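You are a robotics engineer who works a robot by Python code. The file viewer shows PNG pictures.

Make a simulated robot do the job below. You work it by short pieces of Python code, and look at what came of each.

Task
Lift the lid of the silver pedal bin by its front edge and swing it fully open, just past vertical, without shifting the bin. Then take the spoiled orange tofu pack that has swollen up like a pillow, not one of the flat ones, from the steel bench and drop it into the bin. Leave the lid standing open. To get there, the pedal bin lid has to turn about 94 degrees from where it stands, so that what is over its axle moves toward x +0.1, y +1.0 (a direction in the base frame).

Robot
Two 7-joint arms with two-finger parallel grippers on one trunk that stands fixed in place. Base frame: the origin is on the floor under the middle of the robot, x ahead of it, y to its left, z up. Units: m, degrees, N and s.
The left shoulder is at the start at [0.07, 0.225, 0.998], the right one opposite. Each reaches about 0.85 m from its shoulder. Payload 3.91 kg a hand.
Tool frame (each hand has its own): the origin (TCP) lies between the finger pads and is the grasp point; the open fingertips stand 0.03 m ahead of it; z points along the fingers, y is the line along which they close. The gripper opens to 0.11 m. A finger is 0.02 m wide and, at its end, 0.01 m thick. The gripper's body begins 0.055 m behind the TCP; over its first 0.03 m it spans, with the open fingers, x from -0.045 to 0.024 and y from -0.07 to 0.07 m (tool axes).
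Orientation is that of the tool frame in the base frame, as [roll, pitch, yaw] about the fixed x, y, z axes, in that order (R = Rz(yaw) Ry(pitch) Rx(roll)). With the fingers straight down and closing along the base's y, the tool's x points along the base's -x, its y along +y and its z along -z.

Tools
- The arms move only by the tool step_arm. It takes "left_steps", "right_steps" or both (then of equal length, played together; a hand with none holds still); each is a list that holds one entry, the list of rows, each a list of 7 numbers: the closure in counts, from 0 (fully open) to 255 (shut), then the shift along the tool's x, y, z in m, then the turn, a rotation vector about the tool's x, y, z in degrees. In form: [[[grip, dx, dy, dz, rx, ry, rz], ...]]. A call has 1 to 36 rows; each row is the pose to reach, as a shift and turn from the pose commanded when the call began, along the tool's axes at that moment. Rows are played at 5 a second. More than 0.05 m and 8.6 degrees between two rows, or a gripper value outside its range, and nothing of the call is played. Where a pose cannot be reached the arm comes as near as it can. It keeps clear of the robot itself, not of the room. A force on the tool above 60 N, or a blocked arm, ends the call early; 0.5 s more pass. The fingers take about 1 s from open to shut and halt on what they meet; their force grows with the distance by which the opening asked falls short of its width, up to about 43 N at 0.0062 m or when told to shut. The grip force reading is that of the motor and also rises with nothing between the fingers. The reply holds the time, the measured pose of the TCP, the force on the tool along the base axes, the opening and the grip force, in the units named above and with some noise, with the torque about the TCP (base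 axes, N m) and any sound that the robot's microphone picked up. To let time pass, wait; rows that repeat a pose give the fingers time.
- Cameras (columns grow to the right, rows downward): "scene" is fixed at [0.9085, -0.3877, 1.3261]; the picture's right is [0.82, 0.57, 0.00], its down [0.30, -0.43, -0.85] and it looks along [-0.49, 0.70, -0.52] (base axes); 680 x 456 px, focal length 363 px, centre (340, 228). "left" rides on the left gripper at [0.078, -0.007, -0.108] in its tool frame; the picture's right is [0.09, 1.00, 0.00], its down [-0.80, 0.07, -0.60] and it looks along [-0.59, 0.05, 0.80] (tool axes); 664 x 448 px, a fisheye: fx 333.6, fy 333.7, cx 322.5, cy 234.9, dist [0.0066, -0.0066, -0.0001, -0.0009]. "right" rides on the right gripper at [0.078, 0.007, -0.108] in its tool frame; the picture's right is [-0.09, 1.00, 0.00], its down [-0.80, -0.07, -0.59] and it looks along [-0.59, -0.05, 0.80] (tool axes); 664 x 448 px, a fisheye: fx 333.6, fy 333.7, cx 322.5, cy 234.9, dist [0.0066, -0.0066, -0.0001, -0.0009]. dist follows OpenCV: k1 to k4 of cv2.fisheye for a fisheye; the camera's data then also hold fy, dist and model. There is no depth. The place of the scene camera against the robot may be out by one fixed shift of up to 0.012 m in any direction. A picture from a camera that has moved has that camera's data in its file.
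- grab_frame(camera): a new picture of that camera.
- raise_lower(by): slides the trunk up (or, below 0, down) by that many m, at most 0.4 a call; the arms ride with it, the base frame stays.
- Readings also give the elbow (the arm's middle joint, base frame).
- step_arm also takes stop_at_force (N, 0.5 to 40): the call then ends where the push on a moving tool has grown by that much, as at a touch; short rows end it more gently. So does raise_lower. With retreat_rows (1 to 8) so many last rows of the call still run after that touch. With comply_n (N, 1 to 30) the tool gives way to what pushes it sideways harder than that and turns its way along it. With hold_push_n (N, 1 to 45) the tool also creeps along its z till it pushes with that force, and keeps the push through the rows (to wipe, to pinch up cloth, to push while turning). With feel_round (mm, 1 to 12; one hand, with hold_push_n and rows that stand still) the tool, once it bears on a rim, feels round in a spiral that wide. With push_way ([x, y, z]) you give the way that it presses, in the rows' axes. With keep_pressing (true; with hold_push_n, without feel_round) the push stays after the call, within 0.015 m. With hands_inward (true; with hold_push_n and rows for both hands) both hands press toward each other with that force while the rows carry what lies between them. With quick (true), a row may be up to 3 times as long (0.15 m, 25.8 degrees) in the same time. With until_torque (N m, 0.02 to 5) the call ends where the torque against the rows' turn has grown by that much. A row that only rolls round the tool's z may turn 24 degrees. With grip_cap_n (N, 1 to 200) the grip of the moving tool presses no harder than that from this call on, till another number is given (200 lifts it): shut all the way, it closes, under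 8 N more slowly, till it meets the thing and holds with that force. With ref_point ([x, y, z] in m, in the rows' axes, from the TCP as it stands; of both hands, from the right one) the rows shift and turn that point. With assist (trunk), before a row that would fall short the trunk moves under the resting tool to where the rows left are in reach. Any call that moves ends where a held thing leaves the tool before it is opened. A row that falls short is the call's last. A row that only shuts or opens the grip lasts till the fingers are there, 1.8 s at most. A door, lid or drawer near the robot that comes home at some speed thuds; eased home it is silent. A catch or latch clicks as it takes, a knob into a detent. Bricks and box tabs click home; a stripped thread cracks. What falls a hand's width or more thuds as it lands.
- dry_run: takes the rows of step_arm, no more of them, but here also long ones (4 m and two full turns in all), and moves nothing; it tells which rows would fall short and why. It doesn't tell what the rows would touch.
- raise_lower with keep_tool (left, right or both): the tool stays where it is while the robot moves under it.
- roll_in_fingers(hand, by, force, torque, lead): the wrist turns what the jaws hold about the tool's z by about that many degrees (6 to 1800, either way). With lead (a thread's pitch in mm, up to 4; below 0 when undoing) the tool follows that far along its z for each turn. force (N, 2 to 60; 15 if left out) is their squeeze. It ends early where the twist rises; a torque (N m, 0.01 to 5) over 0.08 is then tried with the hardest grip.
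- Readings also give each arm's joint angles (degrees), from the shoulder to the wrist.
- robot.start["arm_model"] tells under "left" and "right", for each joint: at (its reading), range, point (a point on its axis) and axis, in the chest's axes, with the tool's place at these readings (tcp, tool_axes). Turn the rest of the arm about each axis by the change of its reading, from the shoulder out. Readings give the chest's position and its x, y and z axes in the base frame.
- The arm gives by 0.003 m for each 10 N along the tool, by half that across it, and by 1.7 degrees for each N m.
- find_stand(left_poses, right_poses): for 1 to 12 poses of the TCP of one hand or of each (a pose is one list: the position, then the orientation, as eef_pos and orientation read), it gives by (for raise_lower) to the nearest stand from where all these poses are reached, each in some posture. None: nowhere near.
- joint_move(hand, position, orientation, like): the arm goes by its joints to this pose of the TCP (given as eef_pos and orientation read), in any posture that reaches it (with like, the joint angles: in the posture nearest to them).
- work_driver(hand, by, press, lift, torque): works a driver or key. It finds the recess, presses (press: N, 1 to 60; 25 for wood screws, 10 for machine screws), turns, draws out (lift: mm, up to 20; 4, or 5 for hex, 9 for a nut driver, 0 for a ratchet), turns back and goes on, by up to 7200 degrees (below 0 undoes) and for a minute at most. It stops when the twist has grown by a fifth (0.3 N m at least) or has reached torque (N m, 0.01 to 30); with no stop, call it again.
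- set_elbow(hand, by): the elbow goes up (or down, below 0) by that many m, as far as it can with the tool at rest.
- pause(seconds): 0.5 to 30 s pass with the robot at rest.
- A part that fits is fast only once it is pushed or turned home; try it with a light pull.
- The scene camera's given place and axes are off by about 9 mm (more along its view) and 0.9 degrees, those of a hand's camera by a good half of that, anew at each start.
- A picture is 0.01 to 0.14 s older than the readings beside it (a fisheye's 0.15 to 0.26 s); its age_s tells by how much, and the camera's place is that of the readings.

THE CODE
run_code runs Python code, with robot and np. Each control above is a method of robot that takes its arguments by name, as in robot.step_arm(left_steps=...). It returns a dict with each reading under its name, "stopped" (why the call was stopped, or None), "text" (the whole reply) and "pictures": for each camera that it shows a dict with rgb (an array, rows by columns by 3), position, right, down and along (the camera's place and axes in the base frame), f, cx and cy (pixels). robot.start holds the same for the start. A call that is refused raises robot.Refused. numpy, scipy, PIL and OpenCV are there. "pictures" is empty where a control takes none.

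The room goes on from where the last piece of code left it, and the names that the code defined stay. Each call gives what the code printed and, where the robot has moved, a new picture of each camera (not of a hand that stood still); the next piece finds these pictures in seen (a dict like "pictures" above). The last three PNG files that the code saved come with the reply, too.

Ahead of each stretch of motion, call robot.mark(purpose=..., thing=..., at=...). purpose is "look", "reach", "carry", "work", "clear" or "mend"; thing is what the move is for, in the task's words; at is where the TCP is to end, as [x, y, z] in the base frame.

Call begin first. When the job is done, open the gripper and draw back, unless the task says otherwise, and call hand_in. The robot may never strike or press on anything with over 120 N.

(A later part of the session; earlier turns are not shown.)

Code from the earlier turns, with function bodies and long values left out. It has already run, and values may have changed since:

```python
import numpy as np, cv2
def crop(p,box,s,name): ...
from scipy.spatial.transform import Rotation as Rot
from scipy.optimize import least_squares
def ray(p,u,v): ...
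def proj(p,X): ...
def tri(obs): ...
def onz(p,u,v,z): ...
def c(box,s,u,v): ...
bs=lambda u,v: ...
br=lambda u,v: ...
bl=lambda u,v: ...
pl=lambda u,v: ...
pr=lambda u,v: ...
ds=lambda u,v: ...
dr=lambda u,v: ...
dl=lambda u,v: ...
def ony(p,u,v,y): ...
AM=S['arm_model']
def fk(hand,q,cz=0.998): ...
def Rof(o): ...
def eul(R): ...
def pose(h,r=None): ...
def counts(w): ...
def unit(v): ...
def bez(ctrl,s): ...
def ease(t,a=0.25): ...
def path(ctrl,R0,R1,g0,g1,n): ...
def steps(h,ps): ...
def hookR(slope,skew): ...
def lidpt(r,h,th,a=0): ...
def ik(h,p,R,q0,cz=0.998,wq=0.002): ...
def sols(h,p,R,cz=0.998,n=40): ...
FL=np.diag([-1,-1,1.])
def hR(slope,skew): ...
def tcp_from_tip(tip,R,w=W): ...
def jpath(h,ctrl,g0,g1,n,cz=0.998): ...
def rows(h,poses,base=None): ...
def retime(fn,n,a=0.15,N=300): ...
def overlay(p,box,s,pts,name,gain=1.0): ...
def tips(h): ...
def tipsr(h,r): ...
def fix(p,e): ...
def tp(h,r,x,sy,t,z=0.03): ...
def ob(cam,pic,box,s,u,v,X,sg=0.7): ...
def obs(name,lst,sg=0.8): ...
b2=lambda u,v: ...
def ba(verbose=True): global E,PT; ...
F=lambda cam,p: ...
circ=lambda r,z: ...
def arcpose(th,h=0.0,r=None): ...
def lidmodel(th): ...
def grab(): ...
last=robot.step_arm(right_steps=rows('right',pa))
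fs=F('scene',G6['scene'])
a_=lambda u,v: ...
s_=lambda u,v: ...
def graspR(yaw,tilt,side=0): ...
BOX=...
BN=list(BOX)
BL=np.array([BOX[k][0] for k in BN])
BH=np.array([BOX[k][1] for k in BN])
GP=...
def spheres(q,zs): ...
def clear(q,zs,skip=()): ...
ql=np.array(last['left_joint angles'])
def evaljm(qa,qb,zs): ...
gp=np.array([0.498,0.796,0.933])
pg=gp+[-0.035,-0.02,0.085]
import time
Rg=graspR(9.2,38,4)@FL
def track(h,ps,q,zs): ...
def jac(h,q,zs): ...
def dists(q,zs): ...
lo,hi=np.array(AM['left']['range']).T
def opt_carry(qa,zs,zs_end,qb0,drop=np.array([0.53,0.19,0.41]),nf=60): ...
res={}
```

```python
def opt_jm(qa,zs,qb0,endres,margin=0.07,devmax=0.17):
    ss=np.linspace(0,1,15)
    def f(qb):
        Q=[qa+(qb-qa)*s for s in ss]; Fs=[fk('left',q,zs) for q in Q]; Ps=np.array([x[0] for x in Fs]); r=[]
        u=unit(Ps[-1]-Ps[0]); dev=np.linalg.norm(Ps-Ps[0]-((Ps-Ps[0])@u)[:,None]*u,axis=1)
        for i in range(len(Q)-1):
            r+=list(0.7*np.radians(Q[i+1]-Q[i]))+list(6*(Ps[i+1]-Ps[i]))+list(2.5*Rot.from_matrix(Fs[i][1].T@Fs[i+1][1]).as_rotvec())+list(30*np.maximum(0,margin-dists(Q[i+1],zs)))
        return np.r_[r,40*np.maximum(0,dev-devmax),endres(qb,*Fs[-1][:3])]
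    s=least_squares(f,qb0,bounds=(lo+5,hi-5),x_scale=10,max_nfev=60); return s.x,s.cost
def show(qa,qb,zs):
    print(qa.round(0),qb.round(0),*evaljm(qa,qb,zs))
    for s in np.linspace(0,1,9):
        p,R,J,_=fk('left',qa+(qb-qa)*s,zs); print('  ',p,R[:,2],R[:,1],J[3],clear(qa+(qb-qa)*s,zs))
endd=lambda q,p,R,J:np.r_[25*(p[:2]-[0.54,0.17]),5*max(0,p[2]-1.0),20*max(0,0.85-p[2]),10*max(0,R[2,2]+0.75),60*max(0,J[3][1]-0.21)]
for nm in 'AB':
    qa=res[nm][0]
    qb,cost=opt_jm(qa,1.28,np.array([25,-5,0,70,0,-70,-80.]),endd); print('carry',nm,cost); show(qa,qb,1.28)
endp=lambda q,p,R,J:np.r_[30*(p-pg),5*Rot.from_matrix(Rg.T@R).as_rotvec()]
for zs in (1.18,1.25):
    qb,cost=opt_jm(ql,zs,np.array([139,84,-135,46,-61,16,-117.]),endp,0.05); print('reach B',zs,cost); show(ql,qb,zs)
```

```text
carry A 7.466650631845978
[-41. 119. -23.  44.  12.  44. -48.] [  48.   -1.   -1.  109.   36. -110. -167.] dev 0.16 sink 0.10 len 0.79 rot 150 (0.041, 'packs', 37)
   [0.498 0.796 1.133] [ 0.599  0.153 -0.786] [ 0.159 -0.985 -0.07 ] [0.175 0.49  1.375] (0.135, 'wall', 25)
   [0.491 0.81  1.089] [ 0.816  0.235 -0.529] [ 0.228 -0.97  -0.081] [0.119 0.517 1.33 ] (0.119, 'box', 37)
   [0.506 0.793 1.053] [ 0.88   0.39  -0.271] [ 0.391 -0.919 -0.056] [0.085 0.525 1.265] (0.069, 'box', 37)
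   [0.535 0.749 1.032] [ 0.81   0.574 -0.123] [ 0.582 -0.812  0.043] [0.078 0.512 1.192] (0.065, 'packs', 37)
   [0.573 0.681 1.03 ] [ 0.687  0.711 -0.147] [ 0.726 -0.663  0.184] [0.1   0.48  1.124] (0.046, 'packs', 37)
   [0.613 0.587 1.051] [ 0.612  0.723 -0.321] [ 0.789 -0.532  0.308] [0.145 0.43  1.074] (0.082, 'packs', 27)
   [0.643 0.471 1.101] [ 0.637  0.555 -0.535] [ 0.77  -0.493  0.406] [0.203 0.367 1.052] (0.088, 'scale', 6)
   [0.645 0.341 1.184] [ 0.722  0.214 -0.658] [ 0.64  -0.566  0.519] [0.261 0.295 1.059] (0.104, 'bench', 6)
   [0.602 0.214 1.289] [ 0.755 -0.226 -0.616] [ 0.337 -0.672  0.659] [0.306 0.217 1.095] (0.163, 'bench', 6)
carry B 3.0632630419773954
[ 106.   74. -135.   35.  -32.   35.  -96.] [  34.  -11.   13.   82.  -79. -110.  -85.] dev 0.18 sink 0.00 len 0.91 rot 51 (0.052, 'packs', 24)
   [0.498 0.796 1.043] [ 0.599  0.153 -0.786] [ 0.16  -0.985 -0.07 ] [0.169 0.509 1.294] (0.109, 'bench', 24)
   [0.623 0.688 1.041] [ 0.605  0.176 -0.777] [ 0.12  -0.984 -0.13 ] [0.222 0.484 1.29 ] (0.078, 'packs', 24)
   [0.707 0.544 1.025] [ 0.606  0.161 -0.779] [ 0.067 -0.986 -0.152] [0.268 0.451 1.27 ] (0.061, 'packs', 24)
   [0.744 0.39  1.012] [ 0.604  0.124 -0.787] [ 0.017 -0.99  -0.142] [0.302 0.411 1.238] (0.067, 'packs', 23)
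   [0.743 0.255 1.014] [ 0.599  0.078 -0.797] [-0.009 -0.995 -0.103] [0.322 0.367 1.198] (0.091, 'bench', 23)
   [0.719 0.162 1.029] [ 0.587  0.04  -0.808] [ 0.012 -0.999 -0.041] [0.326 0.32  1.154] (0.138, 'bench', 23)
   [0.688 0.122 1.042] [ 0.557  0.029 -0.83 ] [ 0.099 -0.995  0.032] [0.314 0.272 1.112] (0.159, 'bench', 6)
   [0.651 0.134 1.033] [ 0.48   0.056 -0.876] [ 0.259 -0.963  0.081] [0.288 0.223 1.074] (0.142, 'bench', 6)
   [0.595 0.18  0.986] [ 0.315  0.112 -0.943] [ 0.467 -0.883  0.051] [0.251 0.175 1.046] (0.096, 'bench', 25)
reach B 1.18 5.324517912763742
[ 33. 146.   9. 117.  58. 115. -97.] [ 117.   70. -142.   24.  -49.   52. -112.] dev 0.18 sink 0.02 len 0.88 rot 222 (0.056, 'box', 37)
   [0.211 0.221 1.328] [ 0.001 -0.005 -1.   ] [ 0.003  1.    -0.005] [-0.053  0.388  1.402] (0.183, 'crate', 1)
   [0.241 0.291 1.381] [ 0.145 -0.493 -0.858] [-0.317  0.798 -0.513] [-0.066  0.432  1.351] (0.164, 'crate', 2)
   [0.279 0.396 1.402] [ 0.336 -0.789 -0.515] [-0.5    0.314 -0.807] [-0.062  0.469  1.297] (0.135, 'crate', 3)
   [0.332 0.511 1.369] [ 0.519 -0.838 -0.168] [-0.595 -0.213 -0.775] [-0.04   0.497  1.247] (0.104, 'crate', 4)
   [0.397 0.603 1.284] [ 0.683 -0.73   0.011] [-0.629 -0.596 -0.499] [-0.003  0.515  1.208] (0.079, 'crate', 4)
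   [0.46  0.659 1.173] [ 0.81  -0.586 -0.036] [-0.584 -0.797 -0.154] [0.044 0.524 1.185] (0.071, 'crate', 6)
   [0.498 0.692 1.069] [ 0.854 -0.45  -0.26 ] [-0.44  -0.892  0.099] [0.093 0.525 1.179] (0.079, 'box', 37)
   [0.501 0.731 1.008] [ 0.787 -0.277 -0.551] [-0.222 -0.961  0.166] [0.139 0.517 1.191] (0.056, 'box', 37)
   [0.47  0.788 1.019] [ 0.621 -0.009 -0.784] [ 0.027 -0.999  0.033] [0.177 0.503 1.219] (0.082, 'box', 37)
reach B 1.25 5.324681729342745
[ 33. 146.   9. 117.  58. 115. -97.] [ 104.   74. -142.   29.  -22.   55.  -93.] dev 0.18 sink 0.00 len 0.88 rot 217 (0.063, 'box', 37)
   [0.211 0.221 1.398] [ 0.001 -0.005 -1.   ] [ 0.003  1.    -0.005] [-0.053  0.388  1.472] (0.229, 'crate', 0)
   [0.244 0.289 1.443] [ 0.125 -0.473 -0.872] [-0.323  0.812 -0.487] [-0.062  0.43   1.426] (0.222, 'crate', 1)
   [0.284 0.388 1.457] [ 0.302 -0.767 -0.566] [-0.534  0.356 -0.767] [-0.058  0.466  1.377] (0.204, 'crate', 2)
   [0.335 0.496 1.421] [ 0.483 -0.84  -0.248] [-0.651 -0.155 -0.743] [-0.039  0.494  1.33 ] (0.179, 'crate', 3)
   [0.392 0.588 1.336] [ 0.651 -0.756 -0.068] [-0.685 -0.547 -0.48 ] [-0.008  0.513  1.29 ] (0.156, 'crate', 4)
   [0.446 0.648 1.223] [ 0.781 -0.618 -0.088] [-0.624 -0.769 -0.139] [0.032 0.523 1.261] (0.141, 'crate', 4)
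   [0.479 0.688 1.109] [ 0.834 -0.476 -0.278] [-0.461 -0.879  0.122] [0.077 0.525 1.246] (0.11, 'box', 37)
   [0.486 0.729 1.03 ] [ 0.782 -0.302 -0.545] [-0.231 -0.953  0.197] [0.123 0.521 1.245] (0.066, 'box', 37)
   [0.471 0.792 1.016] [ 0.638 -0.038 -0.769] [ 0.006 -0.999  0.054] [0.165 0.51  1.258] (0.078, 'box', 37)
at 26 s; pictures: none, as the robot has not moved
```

```python
print('stamp',onz(fs,541,184,0.90),ony(fs,547,157,onz(fs,541,184,0.90)[1]))
st=onz(fs,541,184,0.90); BOX['stamp']=(st-[0.04,0.03,0],st+[0.04,0.03,0.095]); BN=list(BOX); BL=np.array([BOX[k][0] for k in BN]); BH=np.array([BOX[k][1] for k in BN])
zs=1.21; pg=np.array([0.465,0.78,1.04])
endp=lambda q,p,R,J:np.r_[30*(p-pg),5*Rot.from_matrix(Rg.T@R).as_rotvec(),0.1*max(0,34-q[3]),0.1*max(0,-138-q[2])]
qpre,cost=opt_jm(ql,zs,np.array([120,76,-135,36,-41,36,-107.]),endp,0.06,0.18); show(ql,qpre,zs)
ppre,Rpre=fk('left',qpre,zs)[:2]; Rpre=Rot.from_matrix(Rpre).as_matrix()
tr=track('left',path([ppre,gp+[-0.02,0,0.05],gp],Rpre,Rg,0,0,8)+path([gp,gp+[-0.01,-0.01,0.08],gp+[0,-0.05,0.14]],Rg,Rg,0,0,6),qpre,zs)
for t in tr: print(t[0].round(0),round(t[1],4),clear(t[0],zs,range(23,27)))
qb,cost=opt_jm(tr[-1][0],zs,np.array([34,-11,13,82,-75,-105,-85.]),endd); show(tr[-1][0],qb,zs)
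```

```text
stamp [0.851 0.685 0.9  ] [0.844 0.685 0.977]
[ 33. 146.   9. 117.  58. 115. -97.] [ 122.   75. -141.   32.  -46.   44. -111.] dev 0.19 sink 0.00 len 0.89 rot 222 (0.085, 'box', 37)
   [0.211 0.221 1.358] [ 0.001 -0.005 -1.   ] [ 0.003  1.    -0.005] [-0.053  0.388  1.432] (0.203, 'crate', 1)
   [0.238 0.285 1.411] [ 0.152 -0.494 -0.856] [-0.308  0.8   -0.516] [-0.07   0.43   1.381] (0.188, 'crate', 2)
   [0.275 0.384 1.437] [ 0.353 -0.787 -0.507] [-0.474  0.317 -0.822] [-0.069  0.465  1.327] (0.163, 'crate', 3)
   [0.326 0.498 1.414] [ 0.542 -0.827 -0.147] [-0.549 -0.216 -0.808] [-0.05   0.493  1.277] (0.134, 'crate', 4)
   [0.392 0.595 1.339] [ 0.71  -0.703  0.047] [-0.57  -0.612 -0.548] [-0.016  0.512  1.238] (0.107, 'crate', 4)
   [0.458 0.657 1.232] [ 0.841 -0.541  0.01 ] [-0.526 -0.823 -0.213] [0.028 0.522 1.214] (0.094, 'crate', 6)
   [0.503 0.692 1.124] [ 0.894 -0.395 -0.21 ] [-0.396 -0.917  0.04 ] [0.074 0.525 1.207] (0.105, 'crate', 6)
   [0.51 0.73 1.05] [ 0.83  -0.227 -0.509] [-0.192 -0.974  0.121] [0.118 0.521 1.218] (0.089, 'box', 37)
   [0.474 0.787 1.038] [ 0.65   0.023 -0.76 ] [ 0.045 -0.999  0.008] [0.153 0.512 1.245] (0.098, 'box', 37)
[ 121.   75. -140.   32.  -46.   43. -110.] 0.0 (0.094, 'box', 37)
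[ 119.   76. -139.   33.  -43.   42. -108.] 0.0 (0.082, 'box', 37)
[ 115.   76. -138.   35.  -39.   40. -105.] 0.0 (0.067, 'box', 37)
[ 110.   76. -137.   35.  -34.   39. -101.] 0.0 (0.054, 'box', 37)
[ 105.   76. -135.   35.  -30.   38.  -97.] 0.0 (0.044, 'box', 37)
[ 100.   74. -134.   35.  -26.   37.  -93.] 0.0 (0.038, 'box', 37)
[  96.   73. -132.   33.  -23.   36.  -90.] 0.0 (0.036, 'box', 37)
[  94.   73. -132.   33.  -22.   36.  -89.] 0.0 (0.037, 'box', 37)
[  99.   74. -133.   35.  -26.   35.  -92.] 0.0 (0.04, 'box', 37)
[ 110.   76. -134.   39.  -36.   31.  -99.] 0.0 (0.058, 'box', 37)
[ 120.   78. -134.   43.  -45.   26. -106.] 0.0 (0.083, 'box', 37)
[ 127.   80. -132.   46.  -53.   20. -109.] 0.0 (0.11, 'box', 37)
[ 133.   81. -131.   49.  -59.   15. -111.] 0.0 (0.136, 'box', 37)
[ 135.   81. -130.   50.  -61.   13. -111.] 0.0 (0.142, 'crate', 3)
[ 135.   81. -130.   50.  -61.   13. -111.] [  27.   -3.   -5.  103.  -79. -110.  -95.] dev 0.17 sink 0.00 len 0.85 rot 95 (0.056, 'bench', 6)
   [0.498 0.746 1.073] [ 0.599  0.153 -0.786] [ 0.159 -0.985 -0.07 ] [0.122 0.519 1.245] (0.127, 'packs', 24)
   [0.584 0.668 1.106] [ 0.547  0.278 -0.789] [ 0.04  -0.951 -0.308] [0.174 0.502 1.265] (0.132, 'packs', 24)
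   [0.66  0.55  1.106] [ 0.559  0.346 -0.754] [-0.101 -0.873 -0.476] [0.229 0.475 1.259] (0.123, 'packs', 24)
   [0.703 0.41  1.084] [ 0.618  0.339 -0.709] [-0.217 -0.793 -0.569] [0.278 0.44  1.23 ] (0.098, 'packs', 24)
   [0.709 0.274 1.06 ] [ 0.689  0.272 -0.671] [-0.279 -0.755 -0.593] [0.313 0.4   1.181] (0.127, 'bench', 24)
   [0.687 0.168 1.048] [ 0.743  0.187 -0.642] [-0.28  -0.785 -0.552] [0.325 0.355 1.119] (0.155, 'scale', 6)
   [0.653 0.112 1.045] [ 0.763  0.14  -0.631] [-0.211 -0.869 -0.448] [0.314 0.307 1.055] (0.098, 'bench', 6)
   [0.618 0.113 1.033] [ 0.73   0.17  -0.662] [-0.053 -0.952 -0.303] [0.279 0.258 0.997] (0.059, 'bench', 6)
   [0.57  0.162 0.992] [ 0.599  0.274 -0.753] [ 0.198 -0.961 -0.192] [0.226 0.208 0.954] (0.068, 'bench', 6)
at 26 s; pictures: none, as the robot has not moved
```

```python
robot.mark(purpose='reach',thing='swollen orange tofu pack',at=gp.tolist())
last=robot.raise_lower(by=0.268); print(last['stopped'],last['chest position'],last['clock'])
last=robot.joint_move(hand='left',position=ppre.tolist(),orientation=eul(Rpre).tolist(),like=qpre.tolist()); print(last['text']); print(ppre,eul(Rpre))
```

```text
None [0.0027, 0.0001, 1.21] 30.2
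clock: 35.7
left_eef_pos: [0.4736, 0.7877, 1.0387]
left_orientation: [179.4, -40.5, 2.8]
left_force: [-1.1, 0.1, 0.7]
left_ft_torque: [0.0, 0.0, -0.02]
left_opening: 0.11
left_finger_force: 0.1
left_joint angles: [121.5, 76.0, -135.4, 31.4, -51.1, 41.0, -115.8]
left_elbow: [0.1533, 0.5121, 1.2431]
right_eef_pos: [0.4594, -0.0808, 0.8974]
right_orientation: [-99.1, -7.7, -45.7]
right_force: [0.2, 0.0, 0.3]
right_ft_torque: [-0.05, 0.01, -0.01]
right_opening: 0.1103
right_finger_force: 0.1
right_joint angles: [53.0, 61.4, -110.7, 116.9, 38.0, -5.5, -44.9]
right_elbow: [0.1954, -0.4797, 1.1081]
trunk travel left (down, up): [-0.705, 0.235]
chest position: [0.0032, 0.0031, 1.2104]
chest axes: [[1.0, 0.0, -0.0027], [0.0, 1.0, -0.0017], [0.0027, 0.0017, 1.0]]
[0.474 0.787 1.038] [179.373 -40.531   2.97 ]
at 36 s; pictures: scene, right, left
```

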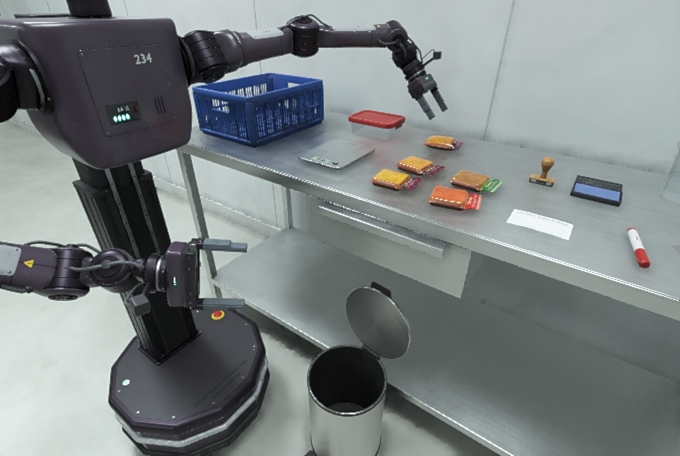

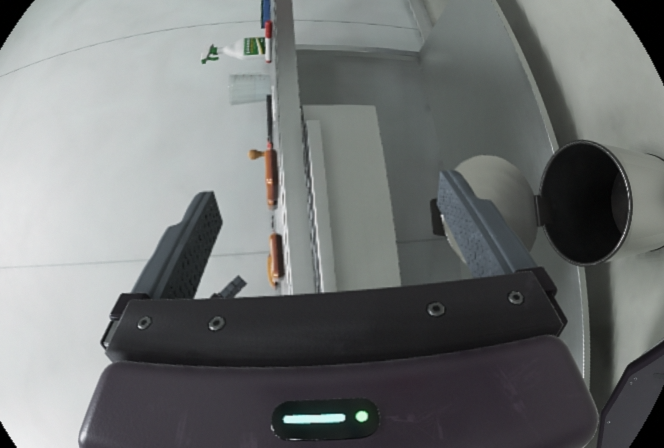

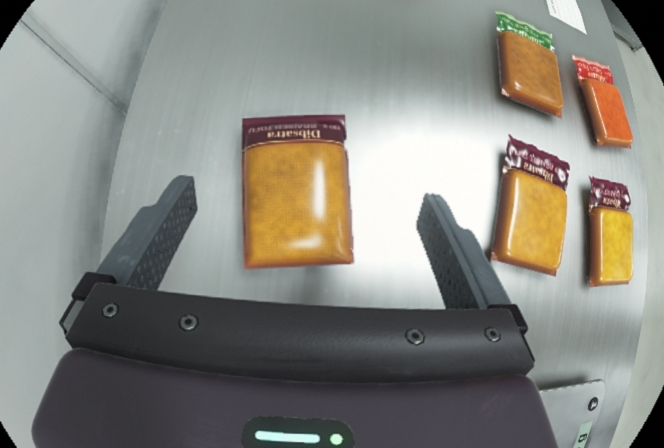

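```python
G7=dict(seen); L7=last
pts=[[0.466,0.750,0.919],[0.452,0.831,0.918],[0.583,0.768,0.919],[0.569,0.851,0.918]]+[PT[k] for k in ('f1','f2','f3','f4','f5')]+tips('left')
overlay(F('left',G7['left']),(170,90,650,300),2.8,pts,'a.png')
overlay(F('scene',G7['scene']),(390,70,480,165),10,pts,'b.png')
overlay(F('right',G7['right']),(200,130,330,310),6,pts,'c.png',1.3)
```

```text
at 36 s; pictures: a.png, b.png, c.png
```

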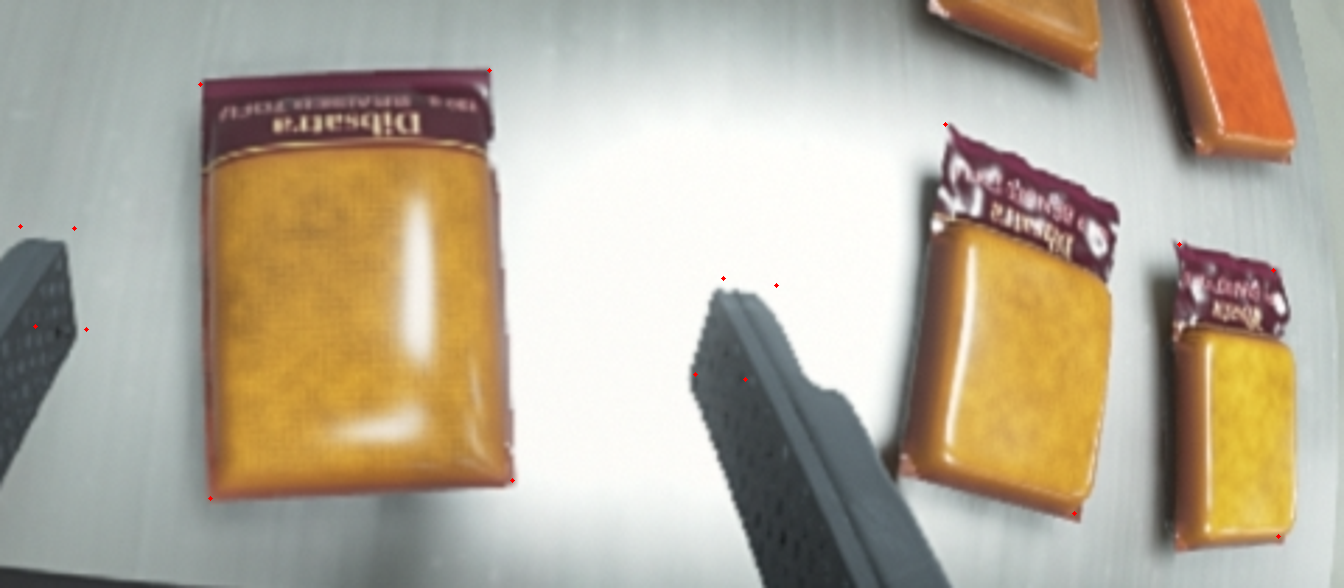

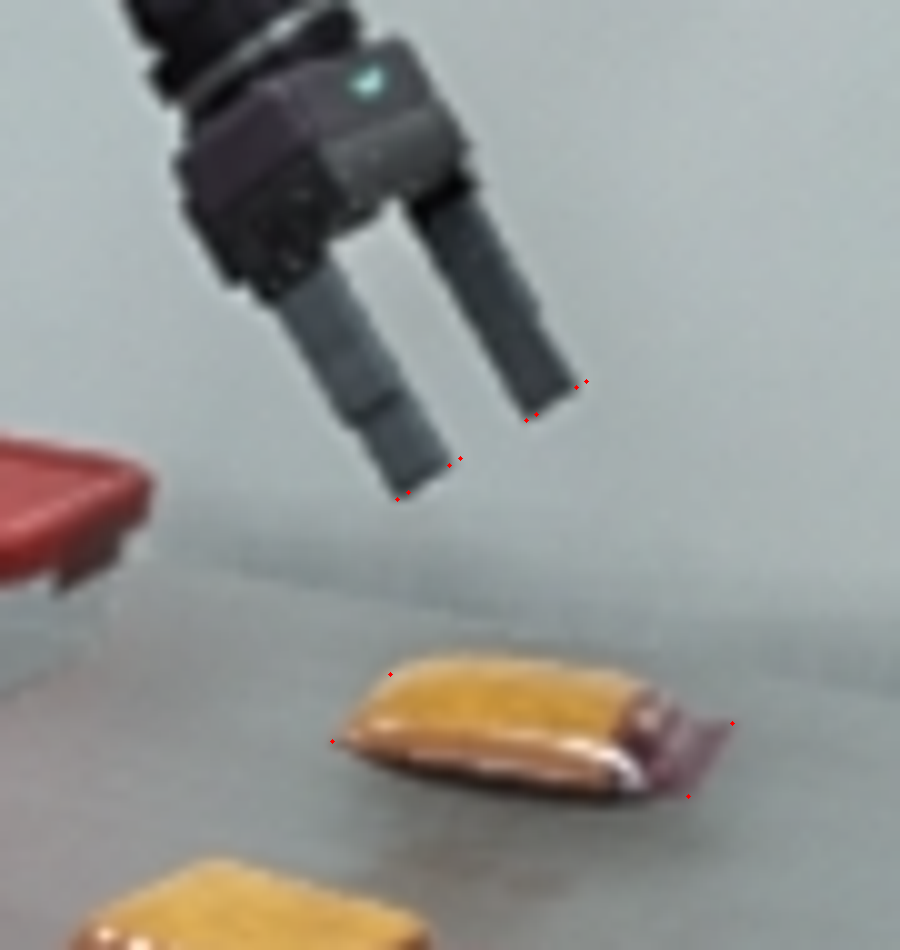

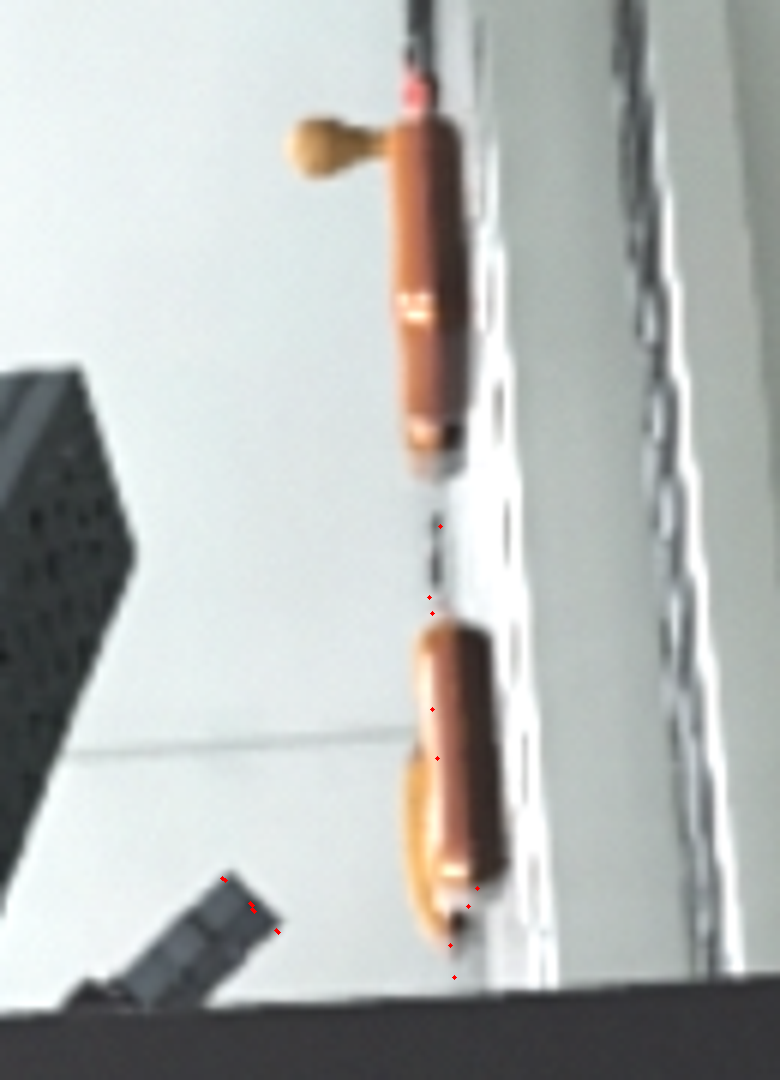

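```python
fr=F('right',G7['right']); r_=lambda u,v:(fr,)+c((200,130),6,u,v)
zb=ony(*r_(502,780),0.412)[2]; print('bench',zb,ony(*r_(470,260),0.39),ony(*r_(528,700),0.327),'pillow top',ony(*r_(403,800),0.80))
Rg=graspR(9.2,40,2)@FL; gp=np.array([0.494,0.7945,0.9355])
p,R=pose('left')
pa=path([p,gp+[-0.012,0,0.05],gp],R,Rg,0,0,9); print(steps('left',pa))
t=robot.dry_run(left_steps=rows('left',pa))['text']; print(t)
print(track('left',pa,np.array(last['left_joint angles']),1.21)[-1])
if t.startswith('every') and abs(zb-0.9)<0.004:
    last=robot.step_arm(left_steps=rows('left',pa)); print(last['text']); cmd=(gp,Rg)
```

```text
bench 0.8998 [0.668 0.39  0.9  ] [0.516 0.327 0.894] pillow top [0.543 0.8   0.937]
(np.float64(0.015747190313149046), np.float64(1.0731157559137523))
every row is in reach
(array([  92.255,   74.838, -125.989,   34.116,  -23.443,   36.302,  -91.665]), np.float64(1.5354621532416005e-06), np.float64(0.0002557767657532373))
clock: 37.7
left_eef_pos: [0.4944, 0.7934, 0.9342]
left_orientation: [-177.5, -39.9, 7.4]
left_force: [0.0, 0.0, 1.0]
left_ft_torque: [0.0, 0.0, 0.02]
left_opening: 0.11
left_finger_force: 0.2
left_joint angles: [89.4, 76.1, -116.8, 34.5, -29.7, 33.9, -98.4]
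left_elbow: [0.1587, 0.5129, 1.1993]
right_eef_pos: [0.4596, -0.0807, 0.8973]
right_orientation: [-99.1, -7.7, -45.7]
right_force: [0.5, -0.6, 0.4]
right_ft_torque: [-0.02, 0.0, 0.01]
right_opening: 0.1103
right_finger_force: 0.1
right_joint angles: [53.1, 61.5, -110.7, 117.0, 38.0, -5.5, -44.9]
right_elbow: [0.1933, -0.4816, 1.107]
left joints allow a turn about the tool's z of: [90.0, -300.0]
trunk travel left (down, up): [-0.705, 0.235]
chest position: [0.0036, 0.0031, 1.21]
chest axes: [[1.0, 0.0, -0.003], [0.0, 1.0, -0.0018], [0.003, 0.0018, 1.0]]
at 38 s; pictures: scene, left
```

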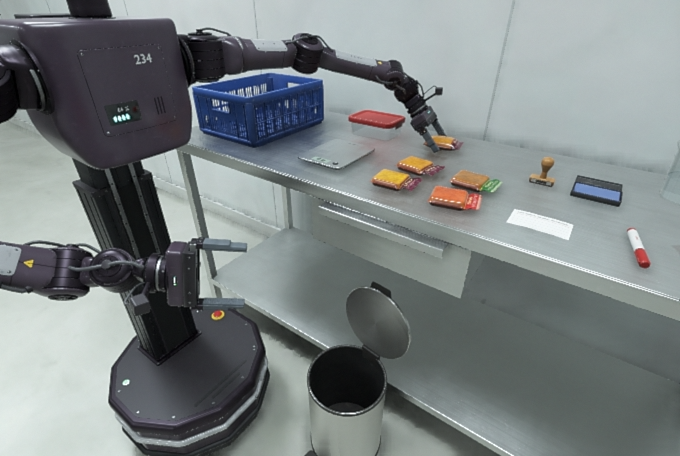

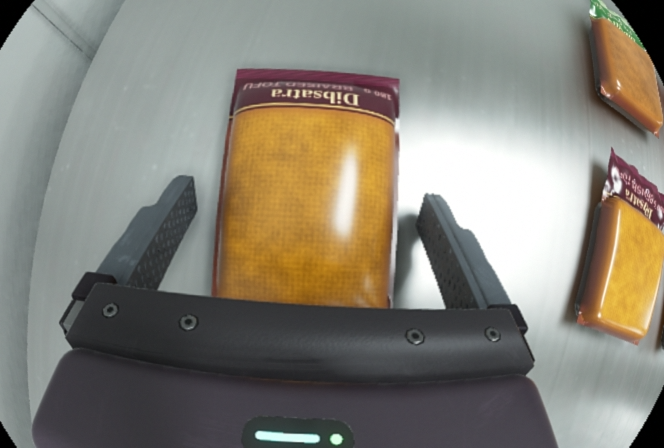

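```python
last=robot.step_arm(left_steps=[[[255,0,0,0,0,0,0]]],grip_cap_n=12); print(last['text'])
```

```text
clock: 43.2
left_eef_pos: [0.4946, 0.7931, 0.9347]
left_orientation: [-177.5, -40.0, 7.9]
left_force: [-0.6, 0.6, 2.0]
left_mean force: [0.06, 0.15, 0.35]
left_ft_torque: [0.01, -0.02, 0.01]
left_opening: 0.0491
left_finger_force: 7.4
left_joint angles: [89.3, 76.3, -116.3, 34.9, -29.8, 33.4, -98.2]
left_elbow: [0.1599, 0.5129, 1.1998]
right_eef_pos: [0.4597, -0.0808, 0.8972]
right_orientation: [-99.1, -7.7, -45.7]
right_force: [0.4, -0.5, -0.4]
right_mean force: [0.19, -0.13, -0.03]
right_ft_torque: [0.03, 0.02, 0.02]
right_opening: 0.1103
right_finger_force: 0.1
right_joint angles: [53.1, 61.4, -110.7, 116.9, 38.0, -5.6, -44.9]
right_elbow: [0.1963, -0.4804, 1.1074]
left joints allow a turn about the tool's z of: [90.0, -300.0]
trunk travel left (down, up): [-0.705, 0.235]
chest position: [0.0035, 0.0028, 1.21]
chest axes: [[1.0, 0.0, -0.003], [0.0, 1.0, -0.0015], [0.003, 0.0015, 1.0]]
at 43 s; pictures: scene, left
```

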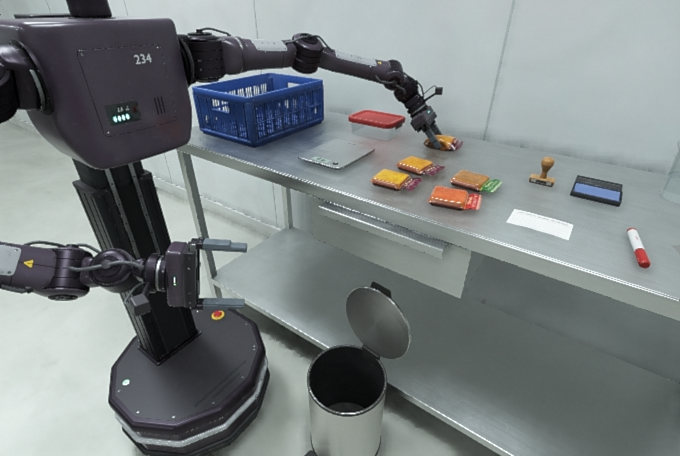

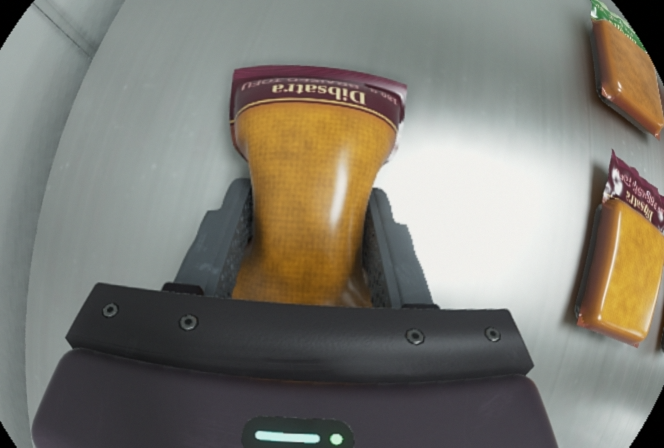

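```python
GH=counts(0.048)
lift=gp+[0.01,-0.04,0.125]
pa=path([gp,gp+[0,0,0.07],lift],Rg,Rg,GH,GH,8); print(steps('left',pa))
t=robot.dry_run(left_steps=rows('left',pa,cmd))['text']; print(t)
drop=np.array([0.525,0.195,0.41])
if t.startswith('every'):
    robot.mark(purpose='carry',thing='swollen orange tofu pack',at=drop.tolist())
    last=robot.step_arm(left_steps=rows('left',pa,cmd)); print(last['text']); cmd=(lift,Rg)
```

```text
(np.float64(0.02234903055317326), np.float64(0.3193806627404635))
every row is in reach
clock: 45.3
left_eef_pos: [0.5057, 0.7543, 1.06]
left_orientation: [-177.6, -39.9, 7.9]
left_force: [0.1, 0.4, -2.2]
left_ft_torque: [0.01, 0.09, -0.01]
left_opening: 0.0488
left_finger_force: 6.5
left_joint angles: [118.8, 81.9, -112.5, 46.8, -59.7, 14.2, -112.6]
left_elbow: [0.1276, 0.5167, 1.2314]
right_eef_pos: [0.4598, -0.0806, 0.8971]
right_orientation: [-99.2, -7.7, -45.7]
right_force: [0.2, 0.1, 0.7]
right_ft_torque: [-0.06, 0.01, 0.0]
right_opening: 0.1103
right_finger_force: 0.1
right_joint angles: [53.1, 61.4, -110.7, 116.9, 38.0, -5.5, -44.9]
right_elbow: [0.1948, -0.4819, 1.1085]
left joints allow a turn about the tool's z of: [60.0, -290.0]
trunk travel left (down, up): [-0.705, 0.235]
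chest position: [0.0033, 0.0018, 1.2099]
chest axes: [[1.0, 0.0, -0.0032], [0.0, 1.0, -0.002], [0.0032, 0.002, 1.0]]
at 45 s; pictures: scene, left
```

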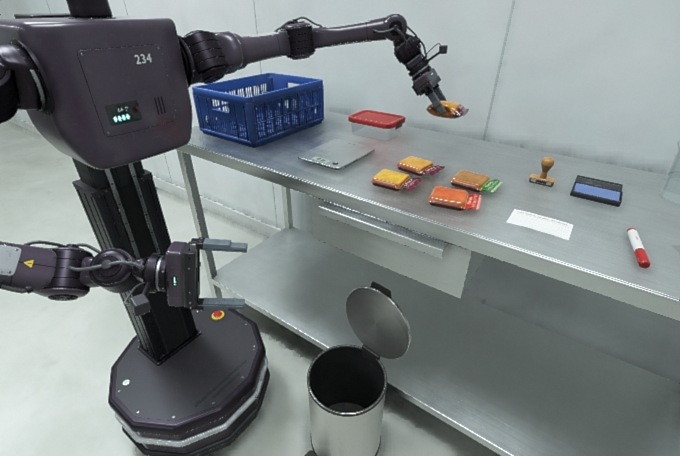

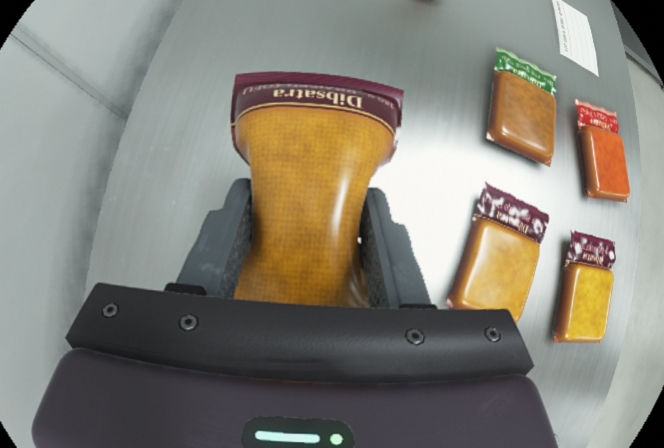

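```python
qa=np.array(last['left_joint angles']); zs=1.21
qa,_,_=ik('left',lift,Rg,qa,zs); print(qa)
def opt_carry2(qa,zs,qb0,end,wn=12,wr=2.5,nf=40):
    ss=np.linspace(0,1,17)
    def f(x):
        cp=[qa]+list(x.reshape(3,7)); Q=np.array([bez(cp,s) for s in ss]); r=[]; Fs=[jac('left',q,zs) for q in Q]
        for i in range(len(Q)-1):
            dq=np.radians(Q[i+1]-Q[i]); Jm=(Fs[i][2]+Fs[i+1][2])/2
            r+=list(wn*(dq-np.linalg.pinv(Jm)@Jm@dq))+list(0.7*dq)+list(8*(Fs[i+1][0]-Fs[i][0]))+list(wr*Rot.from_matrix(Fs[i][1].T@Fs[i+1][1]).as_rotvec())
            r+=list(30*np.maximum(0,0.075-dists(Q[i+1],zs)))+list(0.1*np.maximum(0,np.maximum(lo+12-Q[i+1],Q[i+1]-hi+12)))+[0.05*max(0,32-Q[i+1][3])]
        p,R,_=Fs[-1]; r+=list(60*(p-end))+[20*max(0,R[2,2]+0.78),10*max(0,abs(R[2,1])-0.05),60*max(0,fk('left',Q[-1],zs)[2][3][1]-0.215)]
        return np.array(r)
    x0=np.ravel([qa+(qb0-qa)*s for s in (1/3,2/3,1)])
    s=least_squares(f,x0,max_nfev=nf,x_scale=10); return [qa]+list(s.x.reshape(3,7)),s.cost
endc=drop+[0,0,0.28]
for wr in (2.5,6):
    cp,cost=opt_carry2(qa,zs,np.array([30,-5,-20,50,0,-70,-100.]),endc,wr=wr); res[wr]=cp; print(wr,cost)
    ps=[fk('left',bez(cp,s),zs)[:2]+(0,) for s in np.linspace(0,1,31)]; tr=track('left',ps,qa,zs)
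    print('rot',sum(np.degrees(Rot.from_matrix(a[1].T@b[1]).magnitude()) for a,b in zip(ps,ps[1:])),'len',sum(np.linalg.norm(a[0]-b[0]) for a,b in zip(ps,ps[1:])))
    for s,(p,R,_),t in list(zip(np.linspace(0,1,31),ps,tr))[::3]: print(p,R[:,2],R[:,1],t[0].round(0),fk('left',t[0],zs)[2][3],clear(t[0],zs))
    print([clear(tr[-1][0],zs-d) for d in np.linspace(0,0.28,6)])
qb,cost=opt_jm(qa,zs,np.array([34,-11,13,82,-75,-105,-85.]),endd); show(qa,qb,zs)
```

```text
[ 117.652   80.778 -113.043   45.077  -58.9     15.76  -112.768]
2.5 2.2996517581512834
rot 71.18312374895542 len 0.8935315415615607
[0.504 0.754 1.061] [ 0.63   0.129 -0.766] [ 0.16  -0.987 -0.035] [ 118.   81. -113.   45.  -59.   16. -113.] [0.132 0.518 1.235] (0.122, 'packs', 24)
[0.529 0.671 1.045] [ 0.571  0.067 -0.818] [ 0.221 -0.972  0.075] [ 117.   82. -111.   61.  -62.    9.  -95.] [0.125 0.52  1.231] (0.095, 'packs', 24)
[0.554 0.577 1.049] [ 0.534  0.039 -0.845] [ 0.281 -0.95   0.134] [ 117.   81. -110.   76.  -65.    3.  -75.] [0.134 0.518 1.236] (0.085, 'packs', 23)
[0.573 0.481 1.057] [ 0.517  0.038 -0.855] [ 0.341 -0.926  0.165] [ 116.   76. -108.   88.  -67.   -2.  -56.] [0.156 0.511 1.246] (0.091, 'packs', 23)
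[0.581 0.39  1.058] [ 0.511  0.052 -0.858] [ 0.401 -0.897  0.184] [ 115.   69. -107.   97.  -69.   -7.  -36.] [0.188 0.497 1.259] (0.09, 'packs', 23)
[0.581 0.309 1.045] [ 0.504  0.072 -0.861] [ 0.466 -0.862  0.2  ] [ 112.   59. -106.  102.  -71.  -12.  -18.] [0.228 0.473 1.27 ] (0.081, 'packs', 23)
[0.578 0.243 1.013] [ 0.483  0.102 -0.87 ] [ 0.543 -0.814  0.207] [ 108.   49. -106.  103.  -72.  -16.   -1.] [0.273 0.438 1.271] (0.075, 'bench', 23)
[0.575 0.192 0.959] [ 0.441  0.153 -0.884] [ 0.636 -0.748  0.188] [ 102.   37. -108.   98.  -73.  -20.   12.] [0.316 0.392 1.256] (0.074, 'bench', 25)
[0.569 0.162 0.883] [ 0.378  0.244 -0.893] [ 0.738 -0.662  0.132] [  93.   26. -111.   88.  -73.  -23.   23.] [0.348 0.337 1.22 ] (0.076, 'handle', 25)
[0.555 0.16  0.787] [ 0.305  0.389 -0.87 ] [ 0.83  -0.557  0.042] [  82.   14. -116.   72.  -73.  -26.   30.] [0.362 0.279 1.162] (0.1, 'handle', 31)
[0.527 0.193 0.69 ] [ 0.243  0.58  -0.777] [ 0.891 -0.45  -0.057] [  68.    2. -123.   49.  -73.  -30.   32.] [0.344 0.22  1.087] (0.087, 'drawer', 25)
[(0.087, 'drawer', 25), (0.073, 'lid', 25), (0.068, 'bench', 6), (0.044, 'handle', 6), (0.02, 'handle', 6), (0.021, 'handle', 6)]
6 3.467909823507619
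rot 52.799386886161045 len 0.9107974290200584
[0.504 0.754 1.061] [ 0.63   0.129 -0.766] [ 0.16  -0.987 -0.035] [ 118.   81. -113.   45.  -59.   16. -113.] [0.132 0.518 1.235] (0.122, 'packs', 24)
[0.534 0.671 1.048] [ 0.598  0.114 -0.793] [ 0.218 -0.976  0.024] [ 117.   84. -112.   65.  -59.    5.  -95.] [0.117 0.521 1.227] (0.095, 'packs', 24)
[0.565 0.576 1.056] [ 0.588  0.113 -0.801] [ 0.272 -0.96   0.064] [ 117.   82. -110.   80.  -61.   -3.  -76.] [0.127 0.519 1.232] (0.097, 'packs', 23)
[0.588 0.481 1.065] [ 0.584  0.125 -0.802] [ 0.324 -0.942  0.089] [ 116.   76. -109.   91.  -63.  -10.  -57.] [0.156 0.511 1.246] (0.104, 'packs', 23)
[0.602 0.393 1.064] [ 0.576  0.148 -0.804] [ 0.378 -0.92   0.102] [ 115.   66. -108.   96.  -66.  -15.  -39.] [0.199 0.491 1.263] (0.103, 'packs', 23)
[0.611 0.315 1.048] [ 0.56   0.181 -0.809] [ 0.439 -0.893  0.103] [ 111.   54. -108.   98.  -70.  -19.  -21.] [0.249 0.457 1.275] (0.088, 'packs', 23)
[0.613 0.247 1.012] [ 0.533  0.226 -0.815] [ 0.509 -0.855  0.095] [ 107.   42. -108.   95.  -73.  -22.   -6.] [0.298 0.41  1.273] (0.078, 'bench', 23)
[0.609 0.193 0.957] [ 0.494  0.283 -0.822] [ 0.589 -0.805  0.077] [ 100.   29. -109.   89.  -75.  -26.    7.] [0.337 0.356 1.252] (0.071, 'bench', 25)
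[0.597 0.158 0.882] [ 0.442  0.353 -0.824] [ 0.674 -0.738  0.045] [  92.   18. -112.   80.  -76.  -29.   17.] [0.361 0.302 1.212] (0.073, 'handle', 25)
[0.572 0.152 0.79 ] [ 0.379  0.443 -0.812] [ 0.756 -0.654 -0.004] [  81.   10. -116.   68.  -75.  -32.   23.] [0.363 0.258 1.154] (0.097, 'handle', 25)
[0.529 0.189 0.688] [ 0.311  0.56  -0.768] [ 0.822 -0.564 -0.079] [  67.    4. -122.   53.  -71.  -35.   26.] [0.343 0.231 1.086] (0.084, 'drawer', 25)
[(0.084, 'drawer', 25), (0.071, 'lid', 25), (0.059, 'bench', 6), (0.035, 'bench', 6), (0.01, 'handle', 6), (0.012, 'handle', 6)]
[ 118.   81. -113.   45.  -59.   16. -113.] [  29.   -4.   -2.   86.  -79. -110.  -76.] dev 0.18 sink 0.00 len 0.80 rot 65 (0.058, 'packs', 24)
   [0.504 0.754 1.061] [ 0.63   0.129 -0.766] [ 0.16  -0.987 -0.035] [0.132 0.518 1.235] (0.122, 'packs', 24)
   [0.593 0.673 1.074] [ 0.566  0.213 -0.797] [ 0.097 -0.977 -0.192] [0.186 0.5   1.242] (0.107, 'packs', 24)
   [0.664 0.564 1.062] [ 0.542  0.266 -0.797] [ 0.022 -0.953 -0.302] [0.238 0.473 1.229] (0.088, 'packs', 24)
   [0.705 0.442 1.035] [ 0.551  0.28  -0.786] [-0.037 -0.933 -0.358] [0.281 0.438 1.197] (0.058, 'packs', 24)
   [0.714 0.325 1.006] [ 0.573  0.262 -0.776] [-0.059 -0.932 -0.358] [0.309 0.397 1.15 ] (0.072, 'bench', 24)
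   [0.698 0.231 0.984] [ 0.587  0.23  -0.776] [-0.03  -0.952 -0.305] [0.318 0.351 1.096] (0.077, 'bench', 23)
   [0.668 0.171 0.965] [ 0.573  0.212 -0.792] [ 0.064 -0.975 -0.215] [0.306 0.303 1.042] (0.085, 'bench', 6)
   [0.628 0.151 0.941] [ 0.507  0.225 -0.832] [ 0.228 -0.966 -0.122] [0.276 0.252 0.994] (0.059, 'bench', 6)
   [0.574 0.164 0.901] [ 0.361  0.269 -0.893] [ 0.446 -0.891 -0.088] [0.232 0.201 0.958] (0.069, 'handle', 25)
at 45 s; pictures: none, as the robot has not moved
```

```python
drop=np.array([0.53,0.185,0.41]); DZ=0.22
def opt_carry3(cp0,end,wn=12,wr=2.5,nf=40):
    ss=np.linspace(0,1,17)
    def f(x):
        cp=[qa]+list(x.reshape(3,7)); Q=np.array([bez(cp,s) for s in ss]); r=[]; Fs=[jac('left',q,zs) for q in Q]
        for i in range(len(Q)-1):
            dq=np.radians(Q[i+1]-Q[i]); Jm=(Fs[i][2]+Fs[i+1][2])/2
            r+=list(wn*(dq-np.linalg.pinv(Jm)@Jm@dq))+list(0.7*dq)+list(8*(Fs[i+1][0]-Fs[i][0]))+list(wr*Rot.from_matrix(Fs[i][1].T@Fs[i+1][1]).as_rotvec())
            r+=list(30*np.maximum(0,0.085-dists(Q[i+1],zs)))+list(0.1*np.maximum(0,np.maximum(lo+20-Q[i+1],Q[i+1]-hi+20)))+[0.05*max(0,32-Q[i+1][3])]
        p,R,_=Fs[-1]; r+=list(80*(p-end))+[20*max(0,R[2,2]+0.8),10*max(0,abs(R[2,1])-0.05),60*max(0,fk('left',Q[-1],zs)[2][3][1]-0.20)]
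        for d in (0.14,0.18,DZ): r+=list(30*np.maximum(0,0.05-dists(Q[-1],zs-d)[2:21]))
        return np.array(r)
    s=least_squares(f,np.ravel(cp0[1:]),max_nfev=nf,x_scale=10); return [qa]+list(s.x.reshape(3,7)),s.cost
cp,cost=opt_carry3(res[2.5],drop+[0,0,DZ]); print(cost)
pa,qq,L=jpath('left',cp,GH,GH,30,zs); tr=track('left',pa,qa,zs); print(L,steps('left',pa))
for (p,R,_),t in list(zip(pa,tr))[2::3]: print(p,R[:,2],R[:,1],t[0].round(0),fk('left',t[0],zs)[2][3],fk('left',t[0],zs)[2][5],clear(t[0],zs),dists(t[0],zs)[:21].min().round(3))
print([clear(tr[-1][0],zs-d,range(21,40-2)) for d in np.linspace(0,DZ,6)])
print(robot.dry_run(left_steps=rows('left',pa,cmd))['text'])
for q in sols('left',pa[-1][0],pa[-1][1],zs,n=16): print(q.round(0),fk('left',q,zs)[2][3],clear(q,zs),clear(q,zs-DZ,range(21,38)))
```

```text
2.647558745926963
19.71381569944682 (np.float64(0.038651664354580825), np.float64(3.810707265496269))
[0.521 0.72  1.056] [ 0.619  0.105 -0.778] [ 0.177 -0.984  0.008] [ 117.   82. -112.   53.  -59.   13. -105.] [0.128 0.519 1.233] [0.403 0.7   1.204] (0.106, 'packs', 24) 0.139
[0.56  0.621 1.059] [ 0.604  0.063 -0.794] [ 0.219 -0.972  0.089] [ 117.   82. -110.   70.  -60.    5.  -86.] [0.129 0.519 1.233] [0.445 0.609 1.21 ] (0.11, 'packs', 24) 0.139
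[0.588 0.509 1.068] [ 0.602  0.041 -0.797] [ 0.259 -0.955  0.146] [ 116.   78. -108.   85.  -61.   -2.  -65.] [0.146 0.514 1.241] [0.474 0.502 1.22 ] (0.104, 'packs', 23) 0.148
[0.6   0.394 1.07 ] [ 0.606  0.032 -0.795] [ 0.302 -0.934  0.193] [ 114.   71. -107.   97.  -62.   -9.  -44.] [0.179 0.501 1.254] [0.485 0.388 1.221] (0.103, 'packs', 23) 0.164
[0.598 0.281 1.047] [ 0.6    0.033 -0.8  ] [ 0.367 -0.899  0.238] [ 110.   59. -106.  104.  -64.  -17.  -21.] [0.233 0.471 1.266] [0.485 0.275 1.198] (0.094, 'packs', 23) 0.185
[0.595 0.19  0.978] [ 0.553  0.068 -0.831] [ 0.484 -0.837  0.253] [ 102.   42. -107.  101.  -65.  -23.   -0.] [0.301 0.412 1.255] [0.491 0.177 1.135] (0.081, 'bench', 25) 0.187
[0.593 0.144 0.872] [ 0.47   0.165 -0.867] [ 0.63  -0.751  0.198] [  90.   26. -110.   87.  -65.  -28.   12.] [0.347 0.341 1.206] [0.504 0.112 1.037] (0.091, 'handle', 25) 0.169
[0.579 0.139 0.758] [ 0.381  0.309 -0.871] [ 0.749 -0.656  0.095] [  77.   13. -114.   67.  -64.  -30.   17.] [0.357 0.275 1.138] [0.507 0.081 0.923] (0.111, 'handle', 31) 0.147
[0.547 0.166 0.661] [ 0.306  0.469 -0.829] [ 0.826 -0.563 -0.014] [  64.    3. -118.   45.  -62.  -32.   17.] [0.336 0.221 1.07 ] [0.489 0.077 0.818] (0.099, 'lid', 25) 0.124
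[0.53  0.184 0.63 ] [ 0.281  0.531 -0.799] [ 0.847 -0.529 -0.054] [  58.   -1. -120.   35.  -61.  -33.   16.] [0.32  0.203 1.045] [0.477 0.083 0.782] (0.079, 'lid', 25) 0.116
[(0.116, 'handle', 10), (0.098, 'handle', 9), (0.074, 'bench', 6), (0.062, 'handle', 6), (0.046, 'handle', 6), (0.045, 'handle', 6)]
every row is in reach
[  63.   -9. -147.   37.  -59.  -11.   35.] [0.326 0.168 1.064] (0.079, 'lid', 25) (0.066, 'bench', 2)
[  63.   -9. -147.   37.  -59.  -11.   35.] [0.326 0.168 1.064] (0.079, 'lid', 25) (0.066, 'bench', 2)
[  59.   -2. -124.   35.  -61.  -29.   19.] [0.321 0.197 1.048] (0.079, 'lid', 25) (0.049, 'handle', 6)
[ 52.   6. -98.  39. -56. -51.  -0.] [0.306 0.234 1.025] (0.079, 'lid', 25) (0.029, 'handle', 6)
[ 50.   7. -92.  40. -53. -56.  -6.] [0.3   0.244 1.017] (0.079, 'lid', 25) (0.026, 'bench', 5)
[ 40.  13. -74.  48. -35. -70. -32.] [0.267 0.271 0.988] (0.044, 'bench', 6) (0.009, 'bench', 4)
[ 38.  13. -71.  50. -29. -72. -39.] [0.258 0.275 0.981] (0.036, 'bench', 6) (0.007, 'bench', 4)
[ 35.  14. -68.  52. -19. -74. -50.] [0.246 0.278 0.973] (0.027, 'bench', 6) (0.006, 'bench', 4)
[ 34.  14. -66.  53. -14. -75. -55.] [0.241 0.278 0.969] (0.024, 'bench', 6) (0.007, 'bench', 4)
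[ 32.  13. -65.  53.  -7. -75. -63.] [0.234 0.277 0.964] (0.021, 'bench', 6) (0.009, 'bench', 4)
[  23.  -12.  -24.   37.   59.  -44. -145.] [0.201 0.154 0.949] (0.079, 'lid', 25) (0.061, 'bench', 1)
at 45 s; pictures: scene
```

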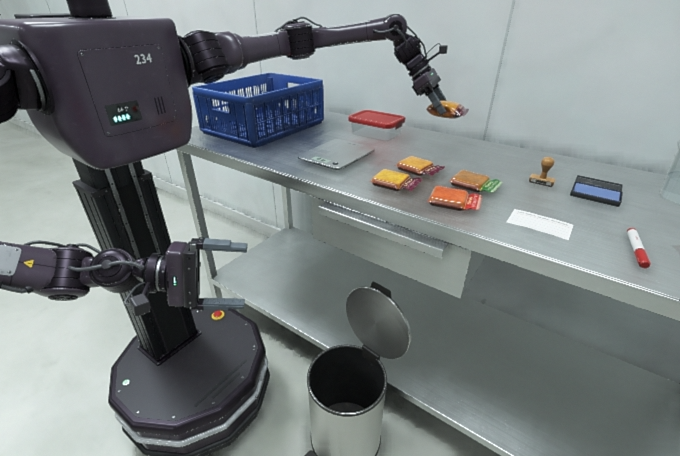

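```python
robot.mark(purpose='carry',thing='swollen orange tofu pack',at=drop.tolist())
last=robot.step_arm(left_steps=rows('left',pa,cmd)); print(last['text']); cmd=pa[-1][:2]
qn=np.array(last['left_joint angles']); print([clear(qn,zs-d,range(21,38)) for d in np.linspace(0,DZ,6)])
```

```text
clock: 52.2
left_eef_pos: [0.5326, 0.1835, 0.6292]
left_orientation: [-176.1, -36.7, 56.0]
left_force: [-0.4, -0.4, -0.7]
left_ft_torque: [-0.04, 0.03, 0.03]
left_opening: 0.0487
left_finger_force: 6.3
left_joint angles: [59.2, -1.3, -121.6, 36.2, -61.3, -31.5, 18.4]
left_elbow: [0.3211, 0.201, 1.0513]
right_eef_pos: [0.4585, -0.0826, 0.8978]
right_orientation: [-99.2, -7.6, -45.9]
right_force: [0.0, 0.9, -0.2]
right_ft_torque: [-0.04, 0.03, -0.02]
right_opening: 0.1103
right_finger_force: 0.1
right_joint angles: [53.1, 61.4, -110.7, 117.1, 38.0, -5.7, -45.1]
right_elbow: [0.1961, -0.4809, 1.1077]
left joints allow a turn about the tool's z of: [200.0, -300.0]
trunk travel left (down, up): [-0.705, 0.235]
chest position: [0.0045, -0.0017, 1.2098]
chest axes: [[1.0, 0.0, -0.0041], [0.0, 1.0, 0.001], [0.0041, -0.001, 1.0]]
[(0.119, 'handle', 10), (0.1, 'handle', 9), (0.077, 'bench', 6), (0.064, 'handle', 6), (0.047, 'handle', 6), (0.045, 'handle', 6)]
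at 52 s; pictures: scene, left
```

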